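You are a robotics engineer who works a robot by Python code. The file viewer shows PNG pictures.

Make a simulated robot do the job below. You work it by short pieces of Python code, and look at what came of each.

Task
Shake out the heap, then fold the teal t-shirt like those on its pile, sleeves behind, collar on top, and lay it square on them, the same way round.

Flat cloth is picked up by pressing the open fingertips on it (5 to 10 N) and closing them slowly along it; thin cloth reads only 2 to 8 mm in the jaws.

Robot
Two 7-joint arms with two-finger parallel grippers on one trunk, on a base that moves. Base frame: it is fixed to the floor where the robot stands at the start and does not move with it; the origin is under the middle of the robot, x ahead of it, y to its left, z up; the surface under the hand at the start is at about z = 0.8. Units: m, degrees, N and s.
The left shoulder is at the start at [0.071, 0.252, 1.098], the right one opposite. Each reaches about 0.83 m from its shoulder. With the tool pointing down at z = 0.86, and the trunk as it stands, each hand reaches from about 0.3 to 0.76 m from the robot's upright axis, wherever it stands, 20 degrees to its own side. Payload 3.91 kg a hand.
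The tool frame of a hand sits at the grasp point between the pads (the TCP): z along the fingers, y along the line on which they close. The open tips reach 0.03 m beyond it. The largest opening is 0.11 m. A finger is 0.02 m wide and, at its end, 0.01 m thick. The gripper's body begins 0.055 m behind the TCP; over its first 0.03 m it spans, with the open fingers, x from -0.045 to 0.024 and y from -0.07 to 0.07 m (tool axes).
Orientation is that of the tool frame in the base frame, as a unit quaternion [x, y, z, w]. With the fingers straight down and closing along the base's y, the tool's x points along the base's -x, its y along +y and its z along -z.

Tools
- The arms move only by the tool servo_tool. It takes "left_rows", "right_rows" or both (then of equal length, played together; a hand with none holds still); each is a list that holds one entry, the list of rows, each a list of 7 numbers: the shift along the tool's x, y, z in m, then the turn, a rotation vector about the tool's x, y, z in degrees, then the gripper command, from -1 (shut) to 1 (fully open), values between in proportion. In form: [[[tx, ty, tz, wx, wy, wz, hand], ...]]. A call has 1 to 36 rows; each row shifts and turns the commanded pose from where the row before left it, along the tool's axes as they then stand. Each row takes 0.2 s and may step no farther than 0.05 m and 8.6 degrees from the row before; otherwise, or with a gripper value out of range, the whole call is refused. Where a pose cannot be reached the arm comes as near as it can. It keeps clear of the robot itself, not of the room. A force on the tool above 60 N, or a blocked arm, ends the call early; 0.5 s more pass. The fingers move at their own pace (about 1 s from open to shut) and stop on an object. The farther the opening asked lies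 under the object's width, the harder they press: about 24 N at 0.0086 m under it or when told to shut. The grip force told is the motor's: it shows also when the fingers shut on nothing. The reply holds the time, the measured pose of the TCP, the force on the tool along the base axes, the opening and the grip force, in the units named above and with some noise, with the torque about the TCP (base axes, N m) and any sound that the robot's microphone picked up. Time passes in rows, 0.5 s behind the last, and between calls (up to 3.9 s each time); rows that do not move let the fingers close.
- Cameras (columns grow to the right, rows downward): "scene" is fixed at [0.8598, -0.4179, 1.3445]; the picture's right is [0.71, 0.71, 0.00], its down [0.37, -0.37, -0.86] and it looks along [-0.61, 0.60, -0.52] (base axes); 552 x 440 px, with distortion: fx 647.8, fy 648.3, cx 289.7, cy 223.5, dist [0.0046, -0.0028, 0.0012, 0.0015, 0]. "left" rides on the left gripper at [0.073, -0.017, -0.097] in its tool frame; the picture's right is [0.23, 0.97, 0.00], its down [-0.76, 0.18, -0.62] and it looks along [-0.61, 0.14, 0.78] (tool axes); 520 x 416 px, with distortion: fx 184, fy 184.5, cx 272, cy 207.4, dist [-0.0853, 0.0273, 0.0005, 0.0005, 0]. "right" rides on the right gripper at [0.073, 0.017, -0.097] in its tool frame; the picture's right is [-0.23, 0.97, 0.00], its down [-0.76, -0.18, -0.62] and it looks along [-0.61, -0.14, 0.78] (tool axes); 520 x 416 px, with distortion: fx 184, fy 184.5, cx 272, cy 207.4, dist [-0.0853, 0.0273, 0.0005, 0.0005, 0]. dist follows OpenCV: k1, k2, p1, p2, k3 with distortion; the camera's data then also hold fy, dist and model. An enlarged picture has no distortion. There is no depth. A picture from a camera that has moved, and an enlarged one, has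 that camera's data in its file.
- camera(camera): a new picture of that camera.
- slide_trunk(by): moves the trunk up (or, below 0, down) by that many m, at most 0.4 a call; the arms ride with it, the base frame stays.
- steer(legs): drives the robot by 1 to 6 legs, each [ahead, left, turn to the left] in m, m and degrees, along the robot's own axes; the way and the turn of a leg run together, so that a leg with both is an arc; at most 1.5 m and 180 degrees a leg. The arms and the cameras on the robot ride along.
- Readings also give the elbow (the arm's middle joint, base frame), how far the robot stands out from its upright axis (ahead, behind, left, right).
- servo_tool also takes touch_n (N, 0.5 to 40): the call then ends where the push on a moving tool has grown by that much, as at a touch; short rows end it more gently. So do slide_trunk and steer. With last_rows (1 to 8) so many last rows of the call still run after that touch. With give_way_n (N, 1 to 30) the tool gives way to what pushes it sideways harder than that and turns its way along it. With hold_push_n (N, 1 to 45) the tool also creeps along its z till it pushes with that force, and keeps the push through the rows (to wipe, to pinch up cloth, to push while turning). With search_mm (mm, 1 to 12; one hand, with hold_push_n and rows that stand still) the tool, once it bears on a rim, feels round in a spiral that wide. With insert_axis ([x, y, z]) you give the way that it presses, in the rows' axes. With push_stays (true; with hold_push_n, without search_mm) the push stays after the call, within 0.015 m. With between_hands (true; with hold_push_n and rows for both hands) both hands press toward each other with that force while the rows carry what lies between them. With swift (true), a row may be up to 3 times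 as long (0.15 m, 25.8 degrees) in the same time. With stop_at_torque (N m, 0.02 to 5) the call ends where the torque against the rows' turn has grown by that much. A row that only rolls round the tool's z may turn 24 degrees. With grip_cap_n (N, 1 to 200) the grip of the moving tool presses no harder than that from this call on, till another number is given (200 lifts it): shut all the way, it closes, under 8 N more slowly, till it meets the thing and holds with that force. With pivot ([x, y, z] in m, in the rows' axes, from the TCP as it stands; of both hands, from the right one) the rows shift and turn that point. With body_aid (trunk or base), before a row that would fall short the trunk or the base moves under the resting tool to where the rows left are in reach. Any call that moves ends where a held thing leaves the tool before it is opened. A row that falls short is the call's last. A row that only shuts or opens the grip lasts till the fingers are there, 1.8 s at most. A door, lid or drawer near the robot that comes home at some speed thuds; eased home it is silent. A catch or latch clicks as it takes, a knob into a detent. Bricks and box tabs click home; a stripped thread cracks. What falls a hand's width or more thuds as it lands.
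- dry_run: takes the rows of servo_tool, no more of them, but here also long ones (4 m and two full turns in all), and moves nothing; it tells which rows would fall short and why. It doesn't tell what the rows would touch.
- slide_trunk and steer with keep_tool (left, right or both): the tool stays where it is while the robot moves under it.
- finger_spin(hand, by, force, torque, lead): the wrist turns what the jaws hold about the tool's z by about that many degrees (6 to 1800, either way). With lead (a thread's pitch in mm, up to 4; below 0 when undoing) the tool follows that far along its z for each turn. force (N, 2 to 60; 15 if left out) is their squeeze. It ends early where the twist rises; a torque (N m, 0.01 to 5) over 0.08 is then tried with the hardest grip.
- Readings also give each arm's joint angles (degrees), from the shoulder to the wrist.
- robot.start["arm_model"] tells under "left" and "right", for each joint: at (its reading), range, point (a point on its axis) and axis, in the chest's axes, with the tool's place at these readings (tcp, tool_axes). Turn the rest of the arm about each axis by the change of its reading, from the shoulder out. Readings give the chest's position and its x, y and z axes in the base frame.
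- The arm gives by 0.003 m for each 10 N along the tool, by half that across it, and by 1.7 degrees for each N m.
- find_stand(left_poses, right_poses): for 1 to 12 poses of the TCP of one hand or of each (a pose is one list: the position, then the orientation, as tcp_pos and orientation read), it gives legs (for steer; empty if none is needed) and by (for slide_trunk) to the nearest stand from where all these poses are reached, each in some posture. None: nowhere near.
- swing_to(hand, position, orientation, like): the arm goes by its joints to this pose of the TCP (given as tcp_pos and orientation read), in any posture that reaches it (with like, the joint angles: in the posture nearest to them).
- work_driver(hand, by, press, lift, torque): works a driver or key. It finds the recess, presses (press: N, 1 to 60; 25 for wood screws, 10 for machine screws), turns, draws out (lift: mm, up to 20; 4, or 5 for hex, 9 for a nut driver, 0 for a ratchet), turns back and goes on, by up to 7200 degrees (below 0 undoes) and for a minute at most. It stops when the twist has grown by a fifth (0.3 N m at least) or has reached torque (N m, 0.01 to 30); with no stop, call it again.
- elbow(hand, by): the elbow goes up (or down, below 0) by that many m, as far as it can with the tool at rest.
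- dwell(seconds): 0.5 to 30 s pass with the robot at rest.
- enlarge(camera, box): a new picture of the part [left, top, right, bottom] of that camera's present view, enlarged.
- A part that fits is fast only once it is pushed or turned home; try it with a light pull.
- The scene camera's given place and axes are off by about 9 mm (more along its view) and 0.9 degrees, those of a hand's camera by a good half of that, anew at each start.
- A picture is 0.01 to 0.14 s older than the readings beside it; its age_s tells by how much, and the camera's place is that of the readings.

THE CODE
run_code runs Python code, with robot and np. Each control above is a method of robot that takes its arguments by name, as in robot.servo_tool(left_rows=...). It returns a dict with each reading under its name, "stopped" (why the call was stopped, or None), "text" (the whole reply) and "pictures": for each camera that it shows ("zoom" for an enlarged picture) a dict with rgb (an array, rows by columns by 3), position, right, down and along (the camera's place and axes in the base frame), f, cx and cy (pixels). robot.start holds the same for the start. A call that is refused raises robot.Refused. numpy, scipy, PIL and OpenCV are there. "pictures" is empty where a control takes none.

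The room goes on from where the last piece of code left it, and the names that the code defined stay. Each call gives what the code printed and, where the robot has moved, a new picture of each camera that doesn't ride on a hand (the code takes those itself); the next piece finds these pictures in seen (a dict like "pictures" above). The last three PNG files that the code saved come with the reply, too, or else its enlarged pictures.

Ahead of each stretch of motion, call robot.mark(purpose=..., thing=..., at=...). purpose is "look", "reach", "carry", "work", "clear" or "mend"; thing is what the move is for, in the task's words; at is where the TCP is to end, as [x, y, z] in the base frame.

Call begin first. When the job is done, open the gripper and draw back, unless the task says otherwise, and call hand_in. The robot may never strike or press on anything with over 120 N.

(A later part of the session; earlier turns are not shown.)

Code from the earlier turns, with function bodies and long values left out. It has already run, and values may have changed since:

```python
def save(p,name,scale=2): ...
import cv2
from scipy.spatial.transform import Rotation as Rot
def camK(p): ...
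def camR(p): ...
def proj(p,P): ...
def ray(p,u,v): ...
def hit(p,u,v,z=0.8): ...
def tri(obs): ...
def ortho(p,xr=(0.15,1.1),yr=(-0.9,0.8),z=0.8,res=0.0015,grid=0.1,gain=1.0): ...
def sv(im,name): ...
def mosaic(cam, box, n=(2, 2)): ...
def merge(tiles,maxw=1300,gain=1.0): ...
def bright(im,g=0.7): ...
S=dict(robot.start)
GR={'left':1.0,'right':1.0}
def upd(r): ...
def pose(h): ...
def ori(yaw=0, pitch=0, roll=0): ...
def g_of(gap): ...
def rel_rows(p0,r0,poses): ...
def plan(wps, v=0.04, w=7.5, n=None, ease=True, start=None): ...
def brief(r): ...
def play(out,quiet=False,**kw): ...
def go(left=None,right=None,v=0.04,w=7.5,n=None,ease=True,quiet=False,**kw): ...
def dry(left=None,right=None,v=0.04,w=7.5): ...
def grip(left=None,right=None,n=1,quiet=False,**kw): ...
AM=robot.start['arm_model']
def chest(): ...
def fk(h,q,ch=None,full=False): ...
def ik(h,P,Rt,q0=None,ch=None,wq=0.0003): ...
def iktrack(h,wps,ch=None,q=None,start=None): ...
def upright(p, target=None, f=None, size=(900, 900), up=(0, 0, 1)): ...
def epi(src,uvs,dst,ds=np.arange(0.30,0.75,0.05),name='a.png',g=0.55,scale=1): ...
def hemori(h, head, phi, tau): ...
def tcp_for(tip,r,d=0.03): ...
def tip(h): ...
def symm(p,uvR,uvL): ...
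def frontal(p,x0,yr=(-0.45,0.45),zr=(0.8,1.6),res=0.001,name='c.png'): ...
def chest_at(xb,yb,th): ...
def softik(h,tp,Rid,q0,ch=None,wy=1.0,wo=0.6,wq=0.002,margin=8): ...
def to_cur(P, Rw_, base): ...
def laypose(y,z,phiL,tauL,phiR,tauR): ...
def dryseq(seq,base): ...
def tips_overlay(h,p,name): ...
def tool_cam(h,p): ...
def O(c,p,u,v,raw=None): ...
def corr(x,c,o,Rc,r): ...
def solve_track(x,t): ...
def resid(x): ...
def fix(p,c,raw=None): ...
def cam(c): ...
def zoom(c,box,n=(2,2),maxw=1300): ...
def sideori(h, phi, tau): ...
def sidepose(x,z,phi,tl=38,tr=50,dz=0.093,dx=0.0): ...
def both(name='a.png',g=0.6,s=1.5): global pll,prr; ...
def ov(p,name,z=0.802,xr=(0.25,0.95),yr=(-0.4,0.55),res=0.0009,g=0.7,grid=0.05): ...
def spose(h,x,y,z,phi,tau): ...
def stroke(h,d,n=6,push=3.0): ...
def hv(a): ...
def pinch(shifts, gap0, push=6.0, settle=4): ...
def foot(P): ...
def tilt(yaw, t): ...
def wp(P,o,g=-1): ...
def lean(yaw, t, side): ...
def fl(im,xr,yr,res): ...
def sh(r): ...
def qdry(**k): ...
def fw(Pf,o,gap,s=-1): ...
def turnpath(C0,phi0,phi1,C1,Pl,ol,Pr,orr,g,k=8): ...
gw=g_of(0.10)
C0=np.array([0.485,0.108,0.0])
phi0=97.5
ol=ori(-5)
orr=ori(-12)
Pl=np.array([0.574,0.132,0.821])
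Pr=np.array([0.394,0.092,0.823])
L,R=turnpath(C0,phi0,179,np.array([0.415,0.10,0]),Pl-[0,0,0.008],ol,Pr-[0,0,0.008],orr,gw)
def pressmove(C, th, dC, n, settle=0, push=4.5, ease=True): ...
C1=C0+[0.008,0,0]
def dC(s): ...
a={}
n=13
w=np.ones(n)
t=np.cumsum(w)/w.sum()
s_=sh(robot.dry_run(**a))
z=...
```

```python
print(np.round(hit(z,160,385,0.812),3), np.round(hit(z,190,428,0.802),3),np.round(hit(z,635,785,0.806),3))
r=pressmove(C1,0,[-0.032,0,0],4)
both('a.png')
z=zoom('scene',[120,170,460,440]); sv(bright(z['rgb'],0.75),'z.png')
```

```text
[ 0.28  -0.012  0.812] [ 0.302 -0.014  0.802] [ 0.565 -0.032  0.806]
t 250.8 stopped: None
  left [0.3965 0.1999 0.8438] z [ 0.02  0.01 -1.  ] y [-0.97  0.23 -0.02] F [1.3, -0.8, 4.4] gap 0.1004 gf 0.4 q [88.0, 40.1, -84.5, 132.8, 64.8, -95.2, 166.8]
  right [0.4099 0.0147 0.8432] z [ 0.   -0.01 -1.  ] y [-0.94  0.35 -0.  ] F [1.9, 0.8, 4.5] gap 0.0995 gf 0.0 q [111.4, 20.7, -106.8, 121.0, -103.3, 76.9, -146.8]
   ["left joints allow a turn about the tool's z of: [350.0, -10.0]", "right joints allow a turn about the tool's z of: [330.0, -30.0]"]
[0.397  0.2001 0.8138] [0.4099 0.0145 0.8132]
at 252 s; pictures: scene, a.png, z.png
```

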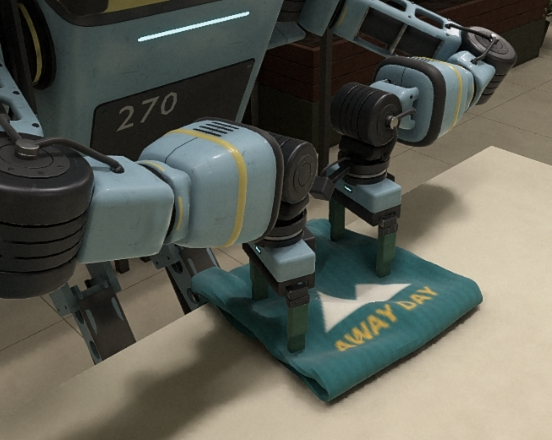

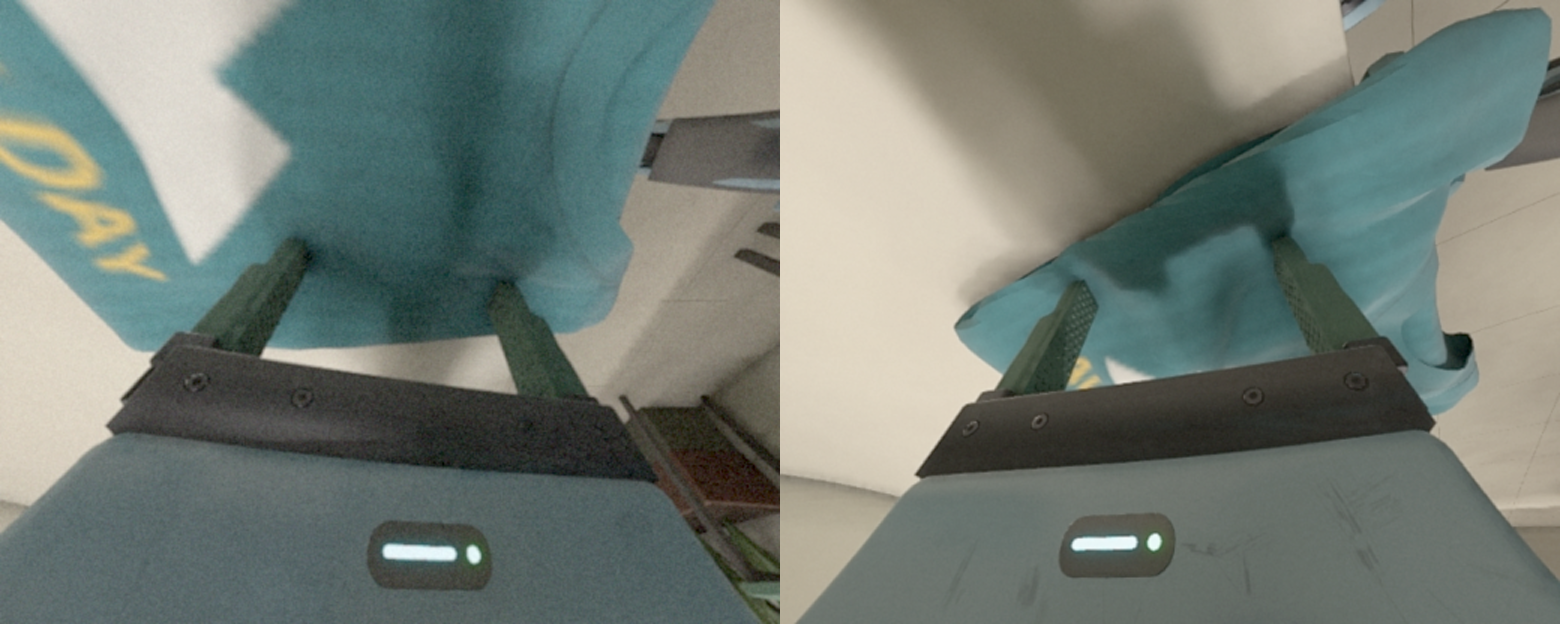

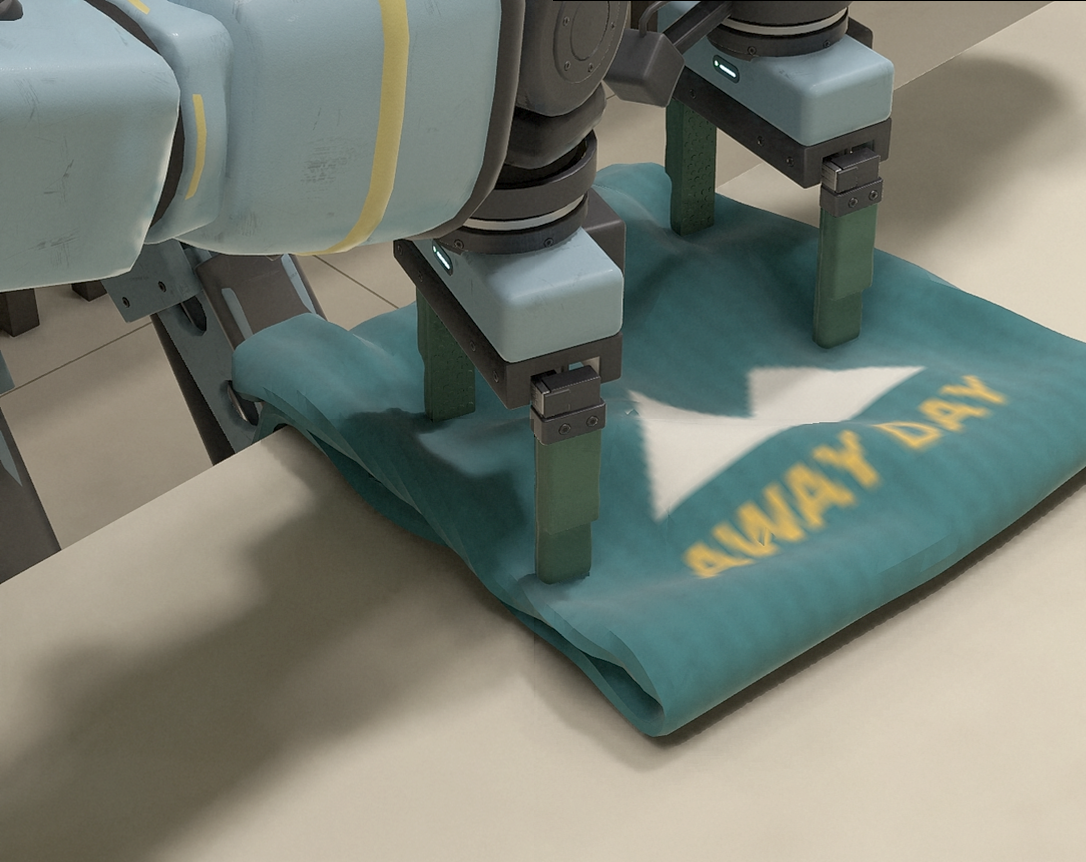

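```python
z1=zoom('scene',[175,250,265,322],n=(1,1)); zr=zoom('right',[330,0,520,150],n=(2,2)); zl=zoom('left',[330,0,520,250],n=(2,2))
sv(bright(z1['rgb'],0.6),'z.png'); sv(bright(zr['rgb'],0.6),'zr.png'); sv(bright(zl['rgb'],0.6),'zl.png')
print(z1['rgb'].shape,zr['rgb'].shape,zl['rgb'].shape,zr['position'],zl['position'])
```

```text
(443, 552, 3) (824, 1031, 3) (831, 811, 3) [ 0.36339612 -0.0455779   0.93923942] [0.39250516 0.12747648 0.93780788]
at 252 s; pictures: z.png, zr.png, zl.png
```

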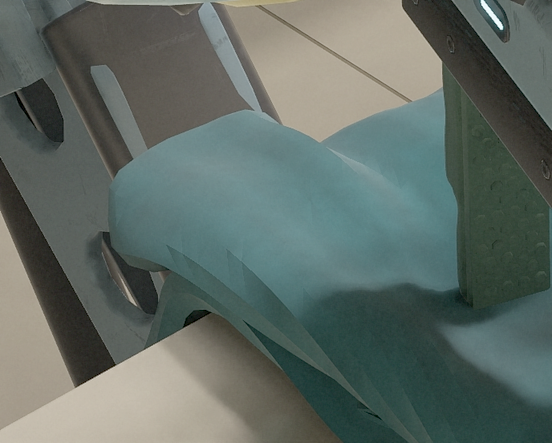

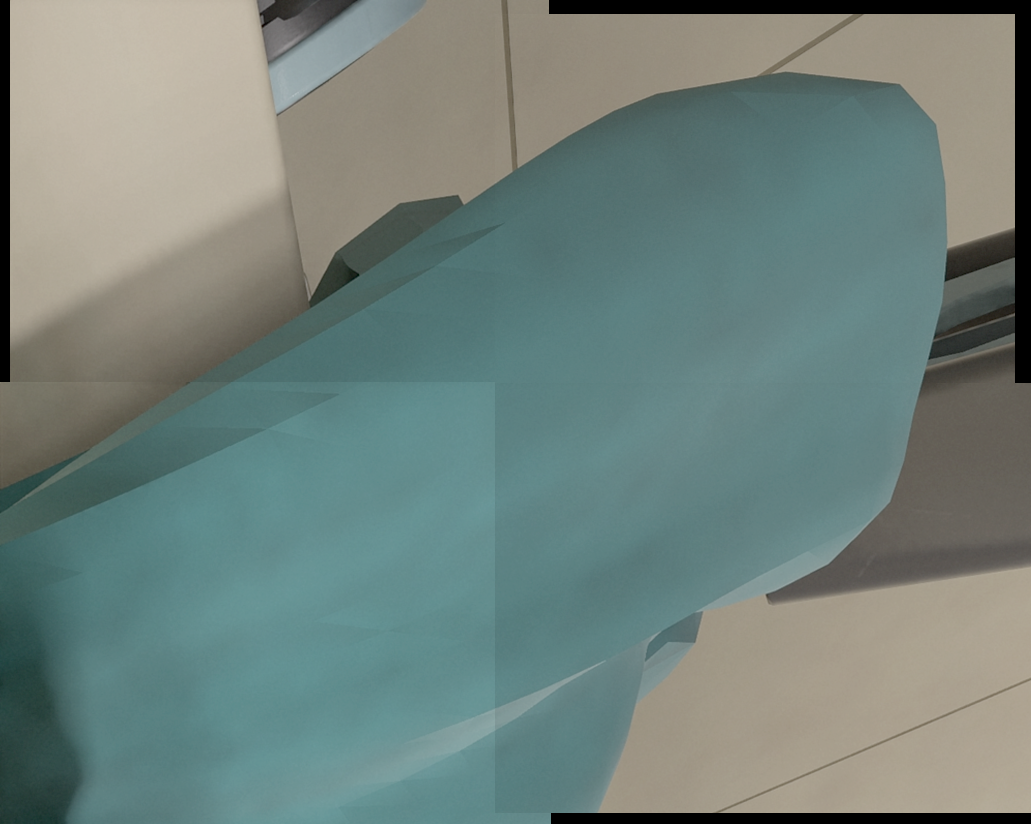

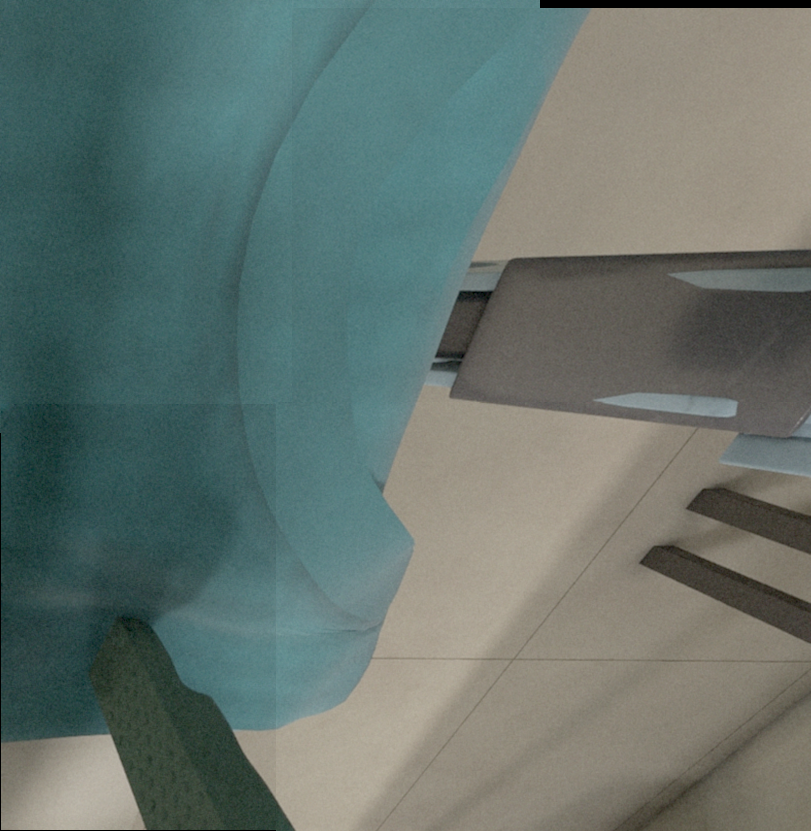

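```python
robot.mark(purpose='mend',thing='teal t-shirt (hem droops too far)',at=list(pose('right')[0]+[0.017,0,0]))
r=pressmove(C1,0,[0.018,0,0],3)
z1=zoom('scene',[175,250,265,322],n=(1,1)); zr=zoom('right',[330,0,520,150],n=(2,2)); zl=zoom('left',[330,0,520,250],n=(2,2))
sv(bright(z1['rgb'],0.6),'z.png'); sv(bright(zr['rgb'],0.6),'zr.png'); sv(bright(zl['rgb'],0.6),'zl.png')
```

```text
t 253.0 stopped: None
  left [0.4129 0.2    0.8436] z [ 0.01  0.01 -1.  ] y [-0.97  0.23 -0.01] F [-1.8, -0.4, 5.2] gap 0.1001 gf 0.1 q [88.6, 39.8, -83.7, 129.5, 66.0, -94.7, 164.0]
  right [0.4254 0.0153 0.843 ] z [-0.01 -0.01 -1.  ] y [-0.94  0.35  0.  ] F [-1.7, 0.6, 4.8] gap 0.0997 gf 0.2 q [111.5, 20.8, -106.4, 117.9, -102.0, 76.6, -150.2]
   ["left joints allow a turn about the tool's z of: [350.0, -20.0]", "right joints allow a turn about the tool's z of: [340.0, -20.0]"]
[0.4133 0.2002 0.8136] [0.4252 0.0151 0.813 ]
at 254 s; pictures: scene, z.png, zr.png, zl.png
```

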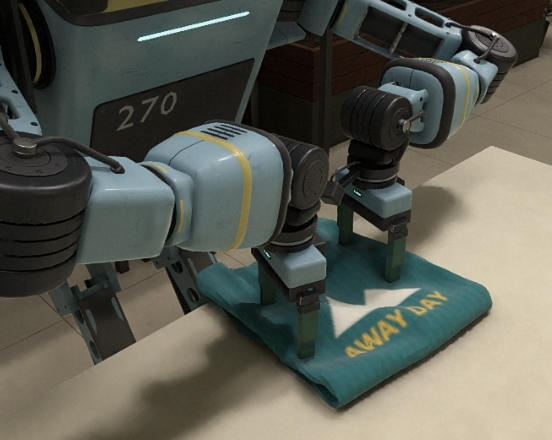

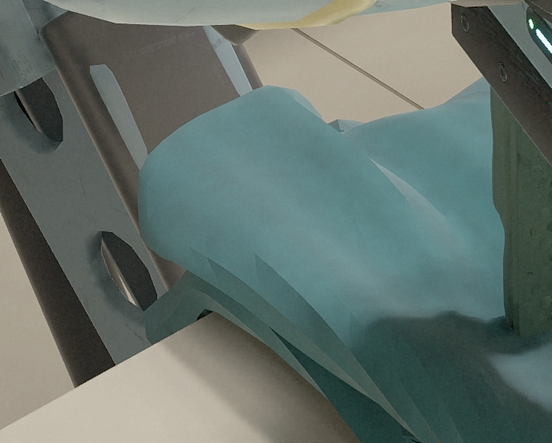

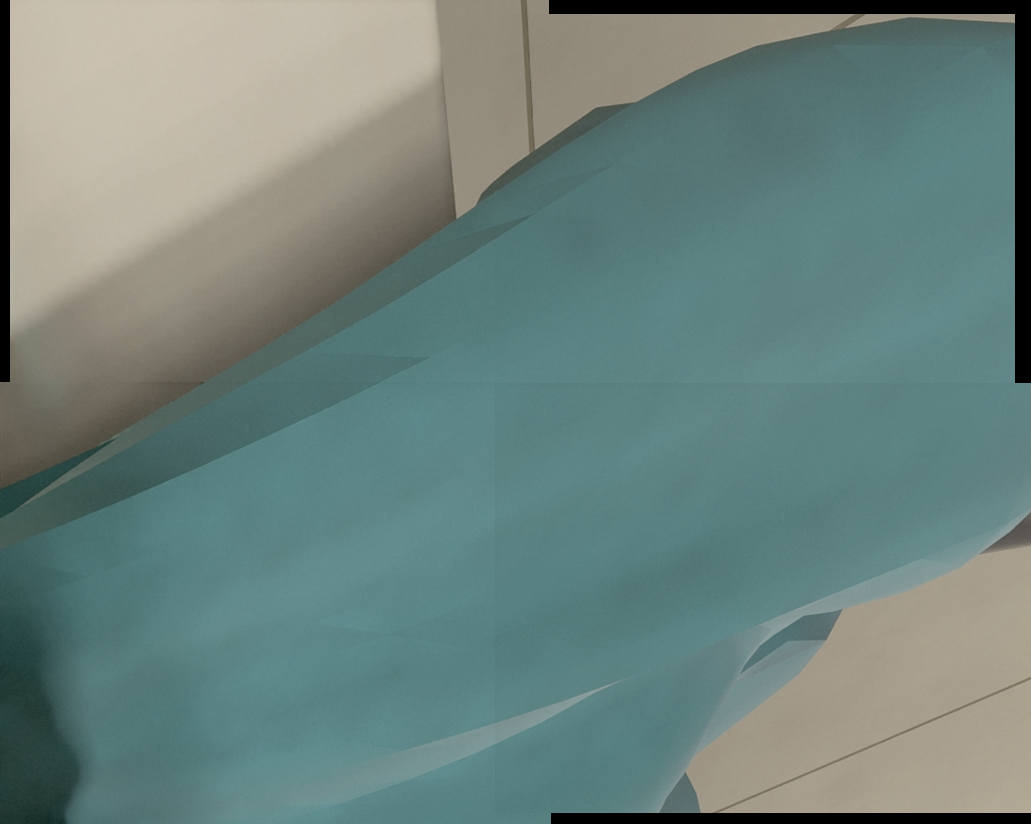

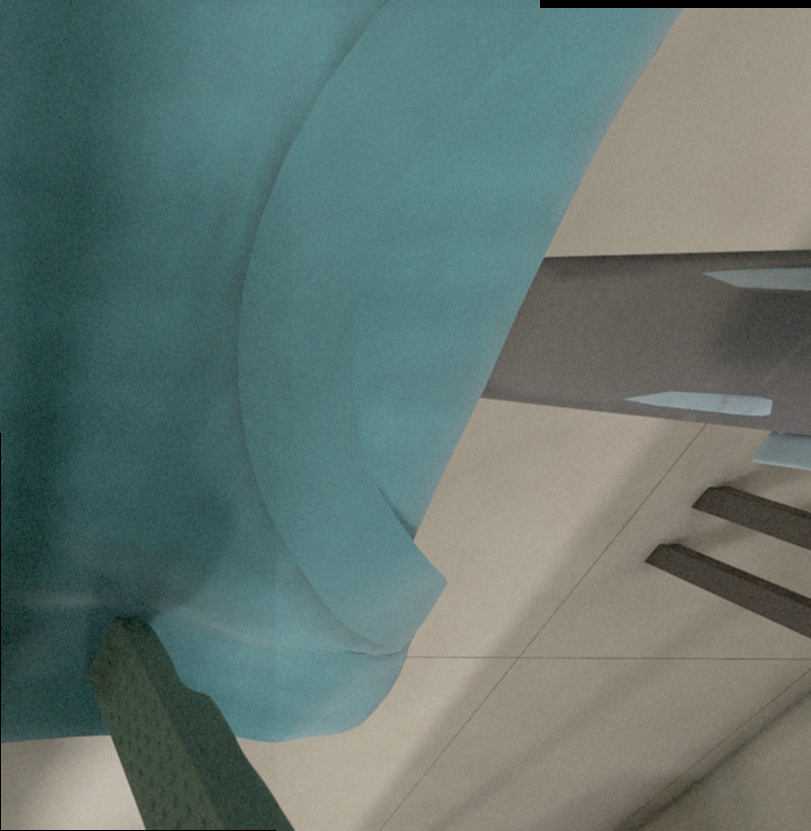

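```python
ps=cam('scene'); sv(cv2.resize(bright(ps['rgb'],0.6),None,fx=2,fy=2,interpolation=cv2.INTER_CUBIC),'s.png')
for uv in[(325,176),(312,152),(125,272),(145,263)]: print(uv,np.round(hit(ps,*uv,0.0),2))
def cl(yaw,p,side): return tilt(yaw-90,p) if side=='+y' else tilt(yaw+90,-p)
print([AM[h]['range'] for h in('left','right')])
ch=chest_at(-0.24,0.11,0)
for h,y in(('left',0.212),('right',0.015)):
    for side in('-y','+y'):
        for yaw in((0,-15) if h=='left' else (0,15)):
            o=cl(yaw,98,side); best=[]
            for q0 in([20,20,0,90,0,0,0],[20,20,0,90,0,0,120],[20,20,0,90,0,0,-120],S[h+'_joint angles']):
                q,e,a=ik(h,tcp_for([0.297,y,0.81],o),o,q0,ch); best.append((np.round(q).tolist(),round(e,3),round(a,1)))
            print(h,side,yaw); [print('    ',b) for b in best]
```

```text
(325, 176) [-0.86  1.52  0.  ]
(312, 152) [-1.07  1.66  0.  ]
(125, 272) [-0.87  0.48  0.  ]
(145, 263) [-0.86  0.56  0.  ]
[[[-66.0, 170.0], [-23.0, 147.0], [-147.0, 147.0], [2.0, 144.0], [-164.0, 164.0], [-115.0, 115.0], [-172.0, 172.0]], [[-66.0, 170.0], [-23.0, 147.0], [-147.0, 147.0], [2.0, 144.0], [-164.0, 164.0], [-115.0, 115.0], [-172.0, 172.0]]]
left -y 0
     ([14.0, -12.0, -14.0, 96.0, 35.0, 16.0, 40.0], np.float64(0.0), np.float64(0.0))
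     ([13.0, -21.0, -6.0, 96.0, -8.0, 14.0, 76.0], np.float64(0.0), np.float64(0.0))
     ([26.0, 11.0, -41.0, 96.0, -95.0, -42.0, -169.0], np.float64(0.0), np.float64(0.0))
     ([16.0, -4.0, -22.0, 102.0, -90.0, -20.0, 170.0], np.float64(0.009), np.float64(6.5))
left -y -15
     ([18.0, 5.0, -21.0, 99.0, 40.0, 11.0, 51.0], np.float64(0.0), np.float64(0.0))
     ([16.0, -2.0, -14.0, 99.0, -15.0, 9.0, 101.0], np.float64(0.0), np.float64(0.0))
     ([29.0, 22.0, -43.0, 99.0, -96.0, -30.0, -157.0], np.float64(0.0), np.float64(0.0))
     ([16.0, 0.0, -17.0, 99.0, 6.0, 9.0, 82.0], np.float64(0.0), np.float64(0.0))
left +y 0
     ([27.0, 12.0, -42.0, 96.0, -94.0, -43.0, 11.0], np.float64(0.0), np.float64(0.0))
     ([16.0, -4.0, -22.0, 102.0, 90.0, 20.0, 170.0], np.float64(0.009), np.float64(6.4))
     ([13.0, -18.0, -9.0, 96.0, 8.0, 14.0, -117.0], np.float64(0.0), np.float64(0.0))
     ([99.0, 7.0, -145.0, 96.0, -21.0, -111.0, 52.0], np.float64(0.0), np.float64(0.0))
left +y -15
     ([15.0, -7.0, -10.0, 99.0, -42.0, 11.0, -56.0], np.float64(0.0), np.float64(0.0))
     ([14.0, -21.0, 3.0, 99.0, 102.0, -25.0, 149.0], np.float64(0.0), np.float64(0.0))
     ([17.0, 1.0, -17.0, 99.0, 13.0, 9.0, -105.0], np.float64(0.0), np.float64(0.0))
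     ([14.0, -20.0, 2.0, 99.0, 104.0, -23.0, 148.0], np.float64(0.0), np.float64(0.0))
right -y 0
     ([27.0, 12.0, -42.0, 95.0, -94.0, -43.0, 11.0], np.float64(0.0), np.float64(0.0))
     ([17.0, -4.0, -23.0, 102.0, 90.0, 21.0, 170.0], np.float64(0.009), np.float64(6.5))
     ([13.0, -19.0, -9.0, 95.0, 8.0, 14.0, -118.0], np.float64(0.0), np.float64(0.0))
     ([109.0, -6.0, -145.0, 98.0, -162.0, 113.0, -118.0], np.float64(0.029), np.float64(19.6))
right -y 15
     ([15.0, -7.0, -10.0, 98.0, -42.0, 11.0, -57.0], np.float64(0.0), np.float64(0.0))
     ([14.0, -21.0, 3.0, 98.0, 103.0, -24.0, 148.0], np.float64(0.0), np.float64(0.0))
     ([17.0, 0.0, -17.0, 98.0, 13.0, 9.0, -106.0], np.float64(0.0), np.float64(0.0))
     ([115.0, -5.0, -145.0, 105.0, -162.0, 107.0, -119.0], np.float64(0.048), np.float64(30.3))
right +y 0
     ([14.0, -13.0, -14.0, 95.0, 34.0, 17.0, 40.0], np.float64(0.0), np.float64(0.0))
     ([13.0, -21.0, -7.0, 95.0, -5.0, 14.0, 73.0], np.float64(0.0), np.float64(0.0))
     ([27.0, 11.0, -41.0, 95.0, -95.0, -42.0, -169.0], np.float64(0.0), np.float64(0.0))
     ([27.0, 11.0, -41.0, 95.0, -95.0, -42.0, -169.0], np.float64(0.0), np.float64(0.0))
right +y 15
     ([18.0, 4.0, -22.0, 98.0, 40.0, 11.0, 51.0], np.float64(0.0), np.float64(0.0))
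     ([16.0, -3.0, -14.0, 98.0, -16.0, 9.0, 100.0], np.float64(0.0), np.float64(0.0))
     ([29.0, 21.0, -43.0, 98.0, -96.0, -30.0, -158.0], np.float64(0.0), np.float64(0.0))
     ([36.0, 27.0, -54.0, 98.0, -88.0, -40.0, -158.0], np.float64(0.0), np.float64(0.0))
at 254 s; pictures: s.png
```

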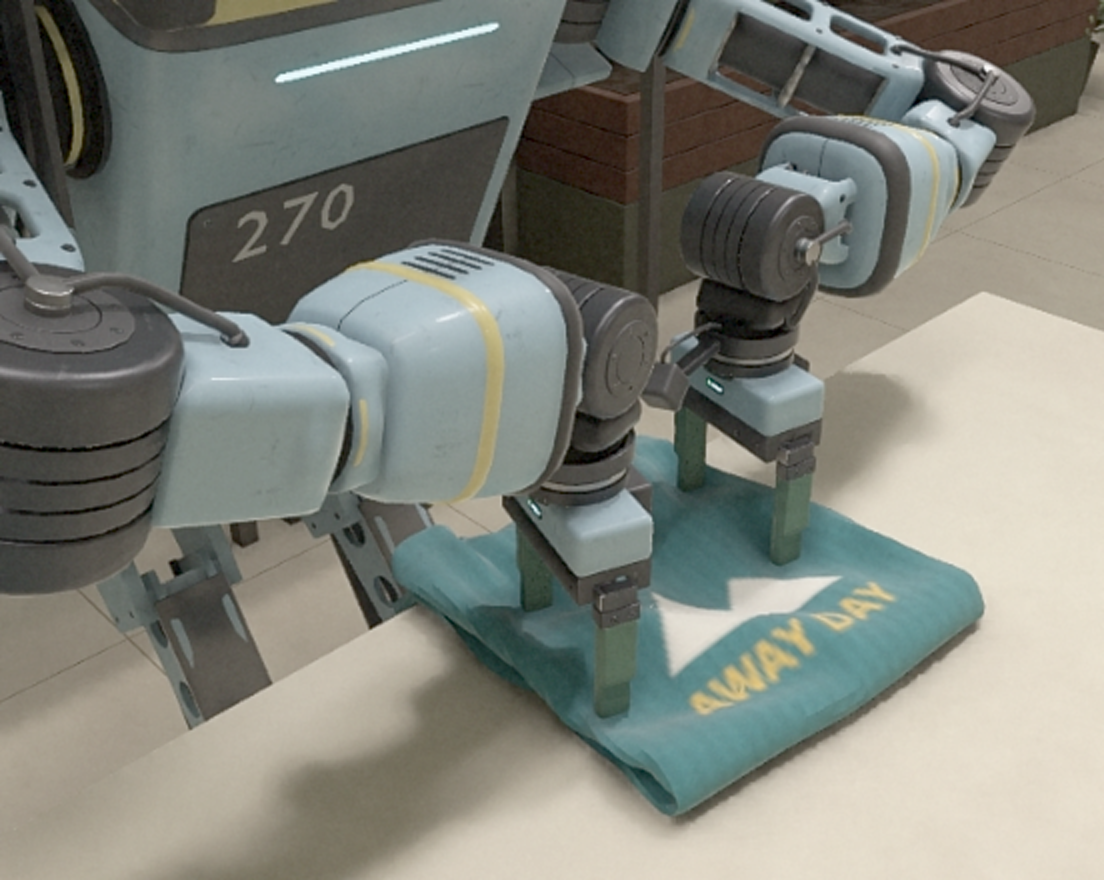

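```python
im=ov(ps,'o1.png',z=0.0,xr=(-1.0,0.3),yr=(-0.5,0.9),res=0.002,grid=0.1)
robot.mark(purpose='clear',thing='teal t-shirt (folded)',at=[0.42,0.0,0.96])
gq=g_of(0.09)
Lw=[wp(tip('left')+[0,0,0.04],pose('left')[1],gw),wp(tip('left')+[0.0,0.015,0.10],ori(66),gq)]
Rw=[wp(tip('right')+[0,0,0.04],pose('right')[1],gw),wp(tip('right')+[0.0,-0.015,0.10],ori(62),gq)]
s_=qdry(left=Lw,right=Rw); print(s_)
if s_=='OK':
    go(left=Lw,right=Rw,v=0.03)
    both('a.png')
```

```text
OK
t 255.5 stopped: None
  left [0.4143 0.2149 0.9426] z [ 0.    0.01 -1.  ] y [-0.91  0.41  0.  ] F [0.2, -0.2, -0.1] gap 0.0916 gf 0.0 q [98.9, 42.0, -74.5, 134.1, 83.5, -101.8, 155.7]
  right [ 0.4257 -0.      0.9411] z [ 0.01 -0.   -1.  ] y [-0.88  0.47 -0.01] F [0.1, -0.1, -0.1] gap 0.0887 gf 0.1 q [120.4, 25.6, -97.1, 124.2, -90.0, 83.5, -143.6]
   ["left joints allow a turn about the tool's z of: [320.0, -10.0]", "right joints allow a turn about the tool's z of: [310.0, -20.0]"]
at 256 s; pictures: scene, o1.png, a.png
```

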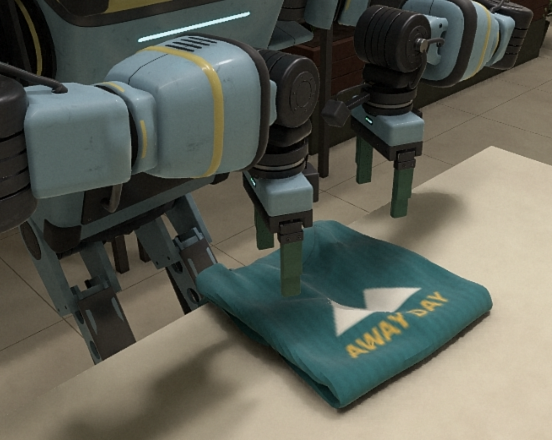

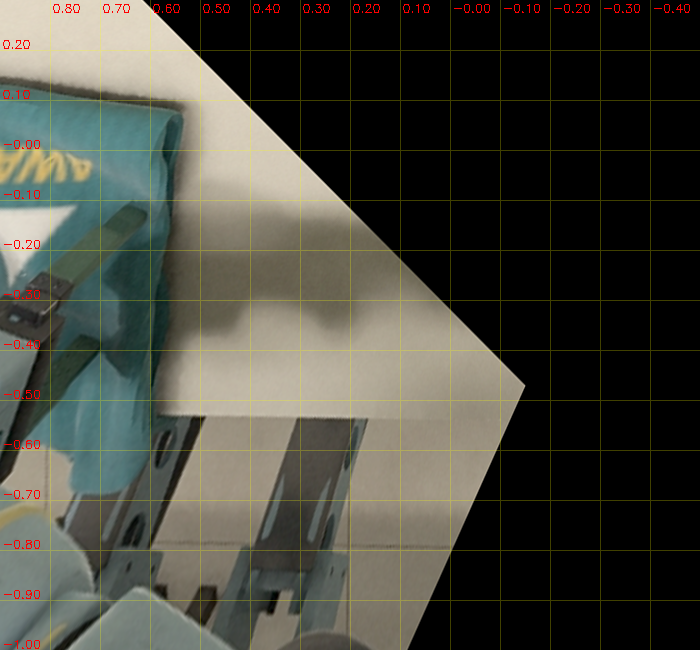

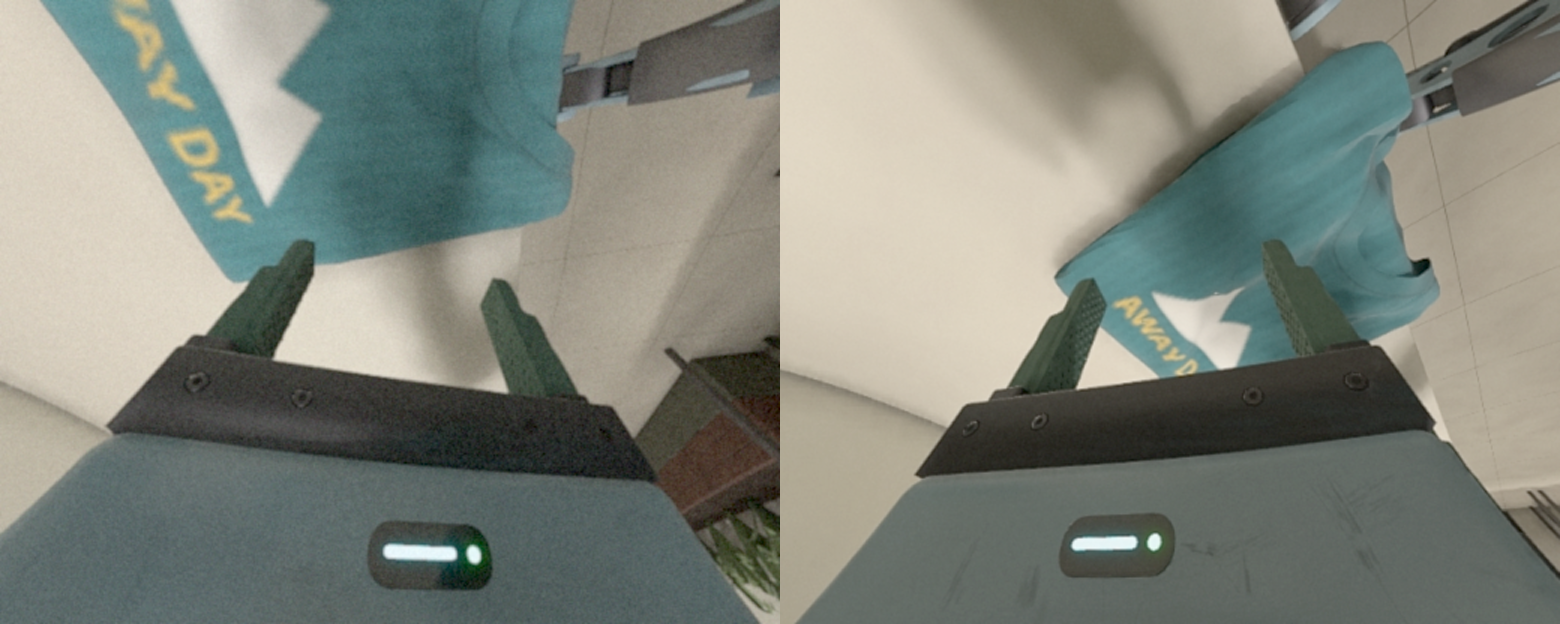

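```python
for bx in(-0.25,-0.32):
  b=(bx,0.11,0); f=lambda P,o:wp(*to_cur(P,o,b),gq)
  for h,y,sg in(('left',0.212,-1),('right',0.015,1)):
    for side in('-y','+y'):
      for toe in(0,12):
        o=cl(sg*toe,98,side)
        print(bx,h,side,toe,qdry(**{h:[f([0.21,y,0.81],o),f([0.297,y,0.80],o),f([0.33,y,1.0],cl(sg*toe,80,side))]})[:200])
```

```text
-0.25 left -y 0 left hand would fall short: row 5, 6, 7, 8, 9, 10, 11, 12 (row 5: joint 4 at its end (1 is at the shoulder); short by 0.01 m and 6.0 degrees; another posture of the arm reaches the last pose; with bod
-0.25 left -y 12 left hand would fall short: row 5, 6, 7, 8, 9, 10, 11, 12, 13, 14, 15, 16 (row 5: joint 4 at its end (1 is at the shoulder); short by 0.011 m and 6.0 degrees; another posture of the arm reaches the la
-0.25 left +y 0 left hand would fall short: row 17, 18, 19, 20, 21, 22, 23, 24, 25, 26 (row 17: the arm would meet the robot's body; short by 0.006 m and 6.0 degrees; another posture of the arm reaches the last pose;
-0.25 left +y 12 left hand would fall short: row 17, 18, 19, 20, 21, 22, 23, 24, 25, 26, 27, 28, 29, 30, 31, 32, 33 (row 17: the arm would meet the robot's body; short by 0.004 m and 4.0 degrees; another posture of th
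-0.25 right -y 0 right hand would fall short: row 13, 14, 15, 16, 17, 18, 19 (row 13: joint 3, 6 at its end (1 is at the shoulder); short by 0.009 m and 7.0 degrees; another posture of the arm reaches the last pose; w
-0.25 right -y 12 right hand would fall short: row 11, 12, 13, 14, 15, 16, 17, 18, 19 (row 11: joint 3, 5 at its end (1 is at the shoulder); short by 0.005 m and 3.0 degrees; another posture of the arm reaches the last
-0.25 right +y 0 right hand would fall short: row 23, 24, 25, 26, 27, 28, 29, 30, 31, 32, 33, 34, 35 (row 23: the arm would meet the robot's body; short by 0.007 m and 6.0 degrees; another posture of the arm reaches t
-0.25 right +y 12 right hand would fall short: row 29, 30, 31, 32, 33, 34 (row 29: the arm would meet the robot's body; short by 0.01 m and 1.0 degrees; another posture of the arm reaches the last pose; with body_aid t
-0.32 left -y 0 left hand would fall short: row 16, 17, 18 (row 16: joint 7 at its end (1 is at the shoulder); short by 0.014 m and 5.0 degrees; another posture of the arm reaches the last pose; with body_aid the rob
-0.32 left -y 12 left hand would fall short: row 5, 6, 17 (row 5: joint 4 at its end (1 is at the shoulder); short by 0.005 m and 3.0 degrees; another posture of the arm reaches the last pose; with body_aid the robot 
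-0.32 left +y 0 left hand would fall short: row 10, 11, 12, 13, 14, 15, 16, 17, 18, 19, 20, 21, 22, 23, 24, 25, 26, 27, 34, 35, 36 (row 10: the arm would meet the other arm; short by 0.004 m and 4.0 degrees; another 
-0.32 left +y 12 left hand would fall short: row 19, 20, 21, 22, 23, 24, 25, 26, 27, 28, 29, 30 (row 19: joint 3, 6 at its end (1 is at the shoulder); short by 0.018 m and 13.0 degrees; another posture of the arm reac
-0.32 right -y 0 right hand would fall short: row 13, 14, 15, 16, 17, 18, 19 (row 13: joint 3, 5 at its end (1 is at the shoulder); short by 0.013 m and 5.0 degrees; another posture of the arm reaches the last pose; w
-0.32 right -y 12 right hand would fall short: row 11, 12, 13, 14, 15, 16, 17, 18, 19 (row 11: joint 3, 5 at its end (1 is at the shoulder); short by 0.007 m and 3.0 degrees; another posture of the arm reaches the last
-0.32 right +y 0 right hand would fall short: row 23, 24, 25, 26, 29, 30, 31, 32, 33, 34, 35 (row 23: the arm would meet the robot's body; short by 0.012 m and 6.0 degrees; another posture of the arm reaches the last 
-0.32 right +y 12 right hand would fall short: row 30, 31, 32, 33, 34 (row 30: the arm would meet the robot's body; short by 0.01 m and 1.0 degrees; another posture of the arm reaches the last pose; with body_aid the r
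at 256 s; pictures: scene
```

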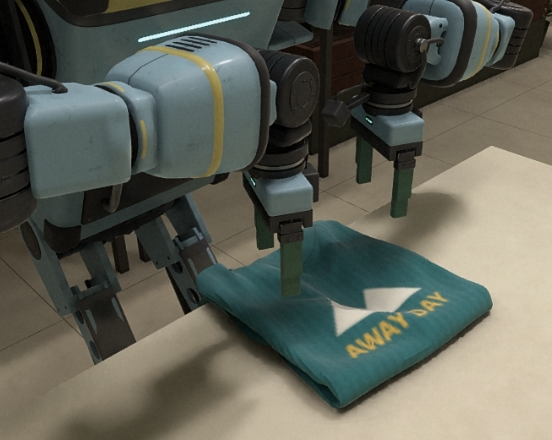

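```python
bx=-0.29; ch=chest_at(bx,0.11,0)
QL={}
for h,y,sg,side in(('left',0.222,-1,'+y'),('right',0.0,1,'-y')):
    o=cl(sg*8,95,side); P=tcp_for([0.19,y,0.84],o)
    q,e,a=ik(h,P,o,[25,22,-45,100,-94,-40,11],ch,wq=0.001); QL[h]=(q,P,o); print(h,np.round(q),round(e,4),round(a,2),'elbow',np.round(fk(h,q,ch,True)[2][3],2))
    q0=np.array(S[h+'_joint angles'])
    for s in np.linspace(0,1,9):
        p,r=fk(h,q0+(q-q0)*s,ch); print('   ',np.round(p+r.apply([0,0,0.03]),2),np.round(r.apply([0,0,1]),1))
    seq=[([0.297,y,0.80],cl(sg*8,98,side),ch),([0.40,y,1.0],cl(sg*8,80,side),ch),([0.36,y,1.16],cl(sg*8,75,side),ch)]
    ch2=chest_at(0.12,-0.3,-10)
    Pf={'left':([0.86,-0.35,1.17],[0.60,-0.39,0.87]),'right':([0.89,-0.55,1.17],[0.63,-0.59,0.87])}[h]
    seq+=[(Pf[0],cl(9+sg*8,80,side),ch2),(Pf[1],cl(9+sg*8,60,side),ch2)]
    for tp,oo,c in seq:
        q,e,a=ik(h,tcp_for(tp,oo),oo,q,c); print('  seq',tp,np.round(q),round(e,3),round(a,1),'elbow',np.round(fk(h,q,c,True)[2][3],2))
```

```text
left [ 21.  24. -44. 114. -81. -40.   1.] 0.0001 0.05 elbow [-0.24  0.48  0.83]
    [0.06 0.26 0.91] [ 0.  0. -1.]
    [0.11 0.22 0.89] [ 0.2 -0.2 -1. ]
    [0.17 0.19 0.88] [ 0.4 -0.3 -0.9]
    [0.21 0.18 0.87] [ 0.7 -0.3 -0.7]
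    [0.24 0.19 0.87] [ 0.8 -0.3 -0.5]
    [0.25 0.2  0.87] [ 0.9 -0.2 -0.3]
    [0.25 0.22 0.87] [ 1.  -0.1 -0.2]
    [0.23 0.23 0.86] [ 1.  -0.1 -0. ]
    [0.19 0.22 0.84] [ 1.  -0.1  0.1]
  seq [0.297, 0.222, 0.8] [ 38.  19. -47.  88. -91. -38.  22.] 0.0 0.0 elbow [-0.15  0.45  0.83]
  seq [0.4, 0.222, 1.0] [ 75.  28. -56. 103.  -8. -58. -29.] 0.0 0.0 elbow [0.01 0.5  0.96]
  seq [0.36, 0.222, 1.16] [ 93.  27. -49. 113.  16. -82. -40.] 0.0 0.0 elbow [0.06 0.49 1.04]
  seq [0.86, -0.35, 1.17] [101.   9. -58.  84.  -5. -83. -29.] 0.0 0.0 elbow [ 0.55 -0.09  1.08]
  seq [0.6, -0.39, 0.87] [  68.    6.  -78.  110.  -18. -110.  -10.] 0.0 0.0 elbow [ 0.45 -0.1   0.9 ]
right [ 21.  24. -44. 114. -81. -40.   1.] 0.0001 0.05 elbow [-0.24 -0.26  0.83]
    [0.07 0.05 0.91] [ 0.  0. -1.]
    [0.02 0.13 0.9 ] [-0.2  0.4 -0.9]
    [-0.    0.2   0.92] [-0.3  0.7 -0.7]
    [0.   0.24 0.96] [-0.3  0.9 -0.3]
    [0.04 0.26 0.99] [-0.1  1.  -0. ]
    [0.1  0.24 1.  ] [0.2 1.  0.2]
    [0.16 0.18 0.98] [0.5 0.8 0.3]
    [0.19 0.1  0.92] [0.8 0.5 0.3]
    [0.19 0.   0.84] [1.  0.1 0.1]
  seq [0.297, 0.0, 0.8] [ 37.  19. -47.  89. -91. -38.  22.] 0.0 0.0 elbow [-0.15 -0.23  0.83]
  seq [0.4, 0.0, 1.0] [ 75.  28. -55. 104.  -8. -58. -29.] 0.0 0.0 elbow [ 0.01 -0.27  0.96]
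  seq [0.36, 0.0, 1.16] [ 93.  27. -49. 113.  16. -82. -40.] 0.0 0.0 elbow [ 0.06 -0.27  1.04]
  seq [0.89, -0.55, 1.17] [ 99.  22. -46.  72.  46. -40. -77.] 0.0 0.0 elbow [ 0.42 -0.71  1.07]
  seq [0.63, -0.59, 0.87] [ 50.  53. -42. 122.  25. -44. -56.] 0.0 0.0 elbow [ 0.2  -0.83  0.96]
at 256 s; pictures: none, as the robot has not moved
```

```python
robot.mark(purpose='reach',thing='teal t-shirt (collar end, all layers)',at=[0.27,0.01,0.805])
r=upd(robot.steer(legs=[[-0.357,0.05,0]])); print(r['stopped'],S['robot x, y, heading'],S['stands out'])
if not r['stopped']:
    for h in('left','right'):
        q,P,o=QL[h]
        try:
            r=upd(robot.swing_to(hand=h,position=list(map(float,P)),orientation=list(map(float,o.as_quat())),like=list(map(float,q)))); brief(r)
            if r['stopped']: break
        except robot.Refused as e:
            print(h,'refused',e); break
both('a.png')
```

```text
None [-0.291, 0.1088, 0.3] [0.44, 0.29, 0.52, 0.43]
t 263.1 stopped: None
  left [0.1605 0.2268 0.8374] z [ 0.99 -0.14  0.09] y [-0.09  0.01  1.  ] F [1.8, 0.4, 0.8] gap 0.0916 gf 0.2 q [19.7, 22.9, -42.6, 114.4, -81.1, -38.4, 0.1]
  right [0.071  0.0501 0.9413] z [ 0.01 -0.   -1.  ] y [-0.89  0.47 -0.01] F [0.2, 0.0, -0.4] gap 0.0887 gf 0.1 q [120.5, 25.6, -97.0, 124.2, -90.0, 83.6, -143.6]
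t 267.5 stopped: None
  left [0.1603 0.2264 0.8374] z [ 0.99 -0.14  0.09] y [-0.09  0.01  1.  ] F [1.4, 0.2, 0.3] gap 0.0916 gf 0.1 q [19.7, 22.8, -42.7, 114.4, -81.2, -38.4, 0.2]
  right [ 0.1601 -0.0045  0.8375] z [0.99 0.14 0.09] y [ 0.09  0.01 -1.  ] F [-0.4, -2.8, 1.4] gap 0.0887 gf 0.0 q [21.7, 25.4, -45.8, 114.7, -80.0, -42.3, 1.0]
at 268 s; pictures: scene, a.png
```

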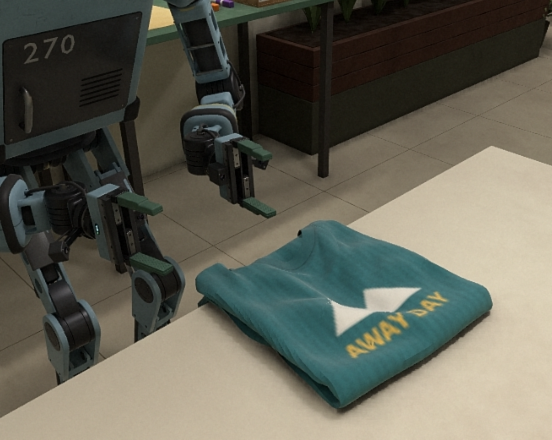

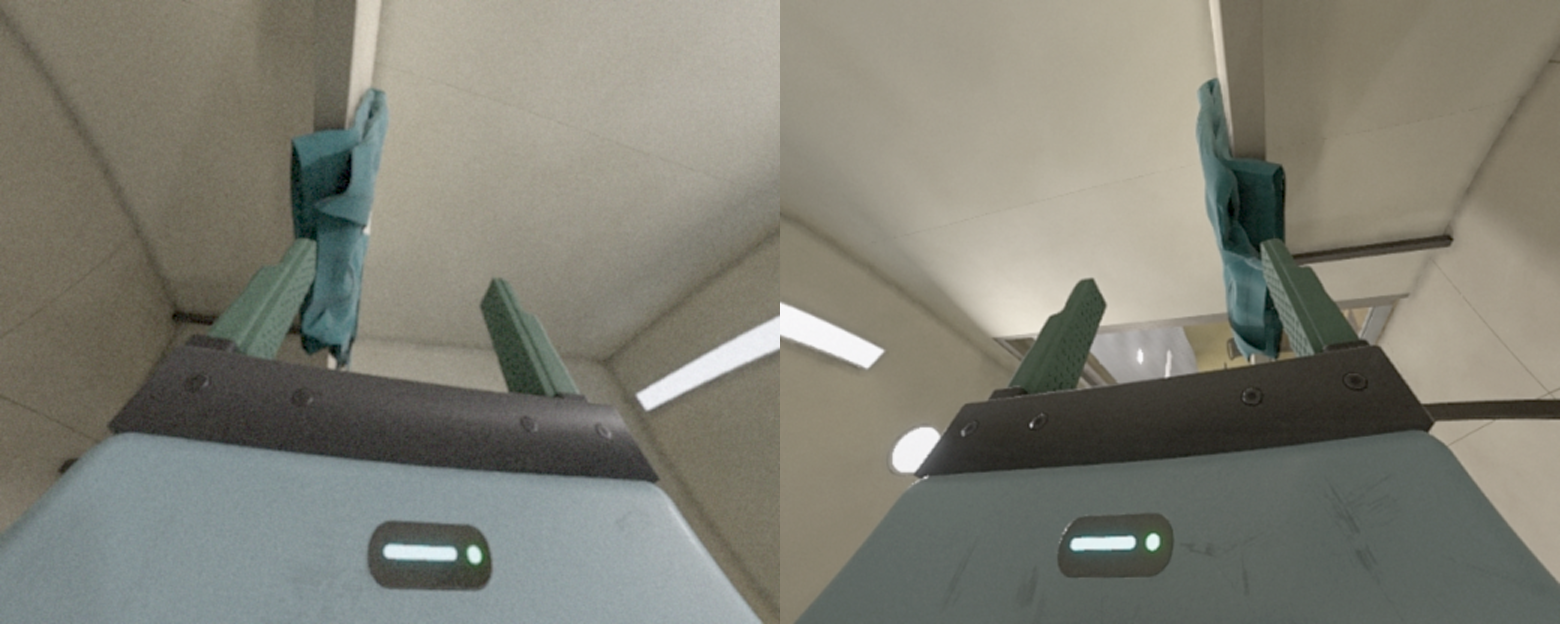

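```python
zl=zoom('left',[170,30,290,260],n=(1,3)); zr=zoom('right',[250,30,370,260],n=(1,3))
ul=upright(zl,target=[0.29,0.14,0.8],f=1000,size=(1300,480)); ur=upright(zr,target=[0.29,0.08,0.8],f=1000,size=(1300,480))
sv(np.vstack([bright(ul['rgb'],0.6),bright(ur['rgb'],0.6)]),'u.png')
z=zoom('scene',[180,200,500,420]); sv(bright(z['rgb'],0.7),'z.png')
print(ul['position'],ur['position'])
```

```text
[0.078652   0.30902926 0.81515447] [ 0.07814234 -0.09048761  0.80664114]
at 268 s; pictures: u.png, z.png
```

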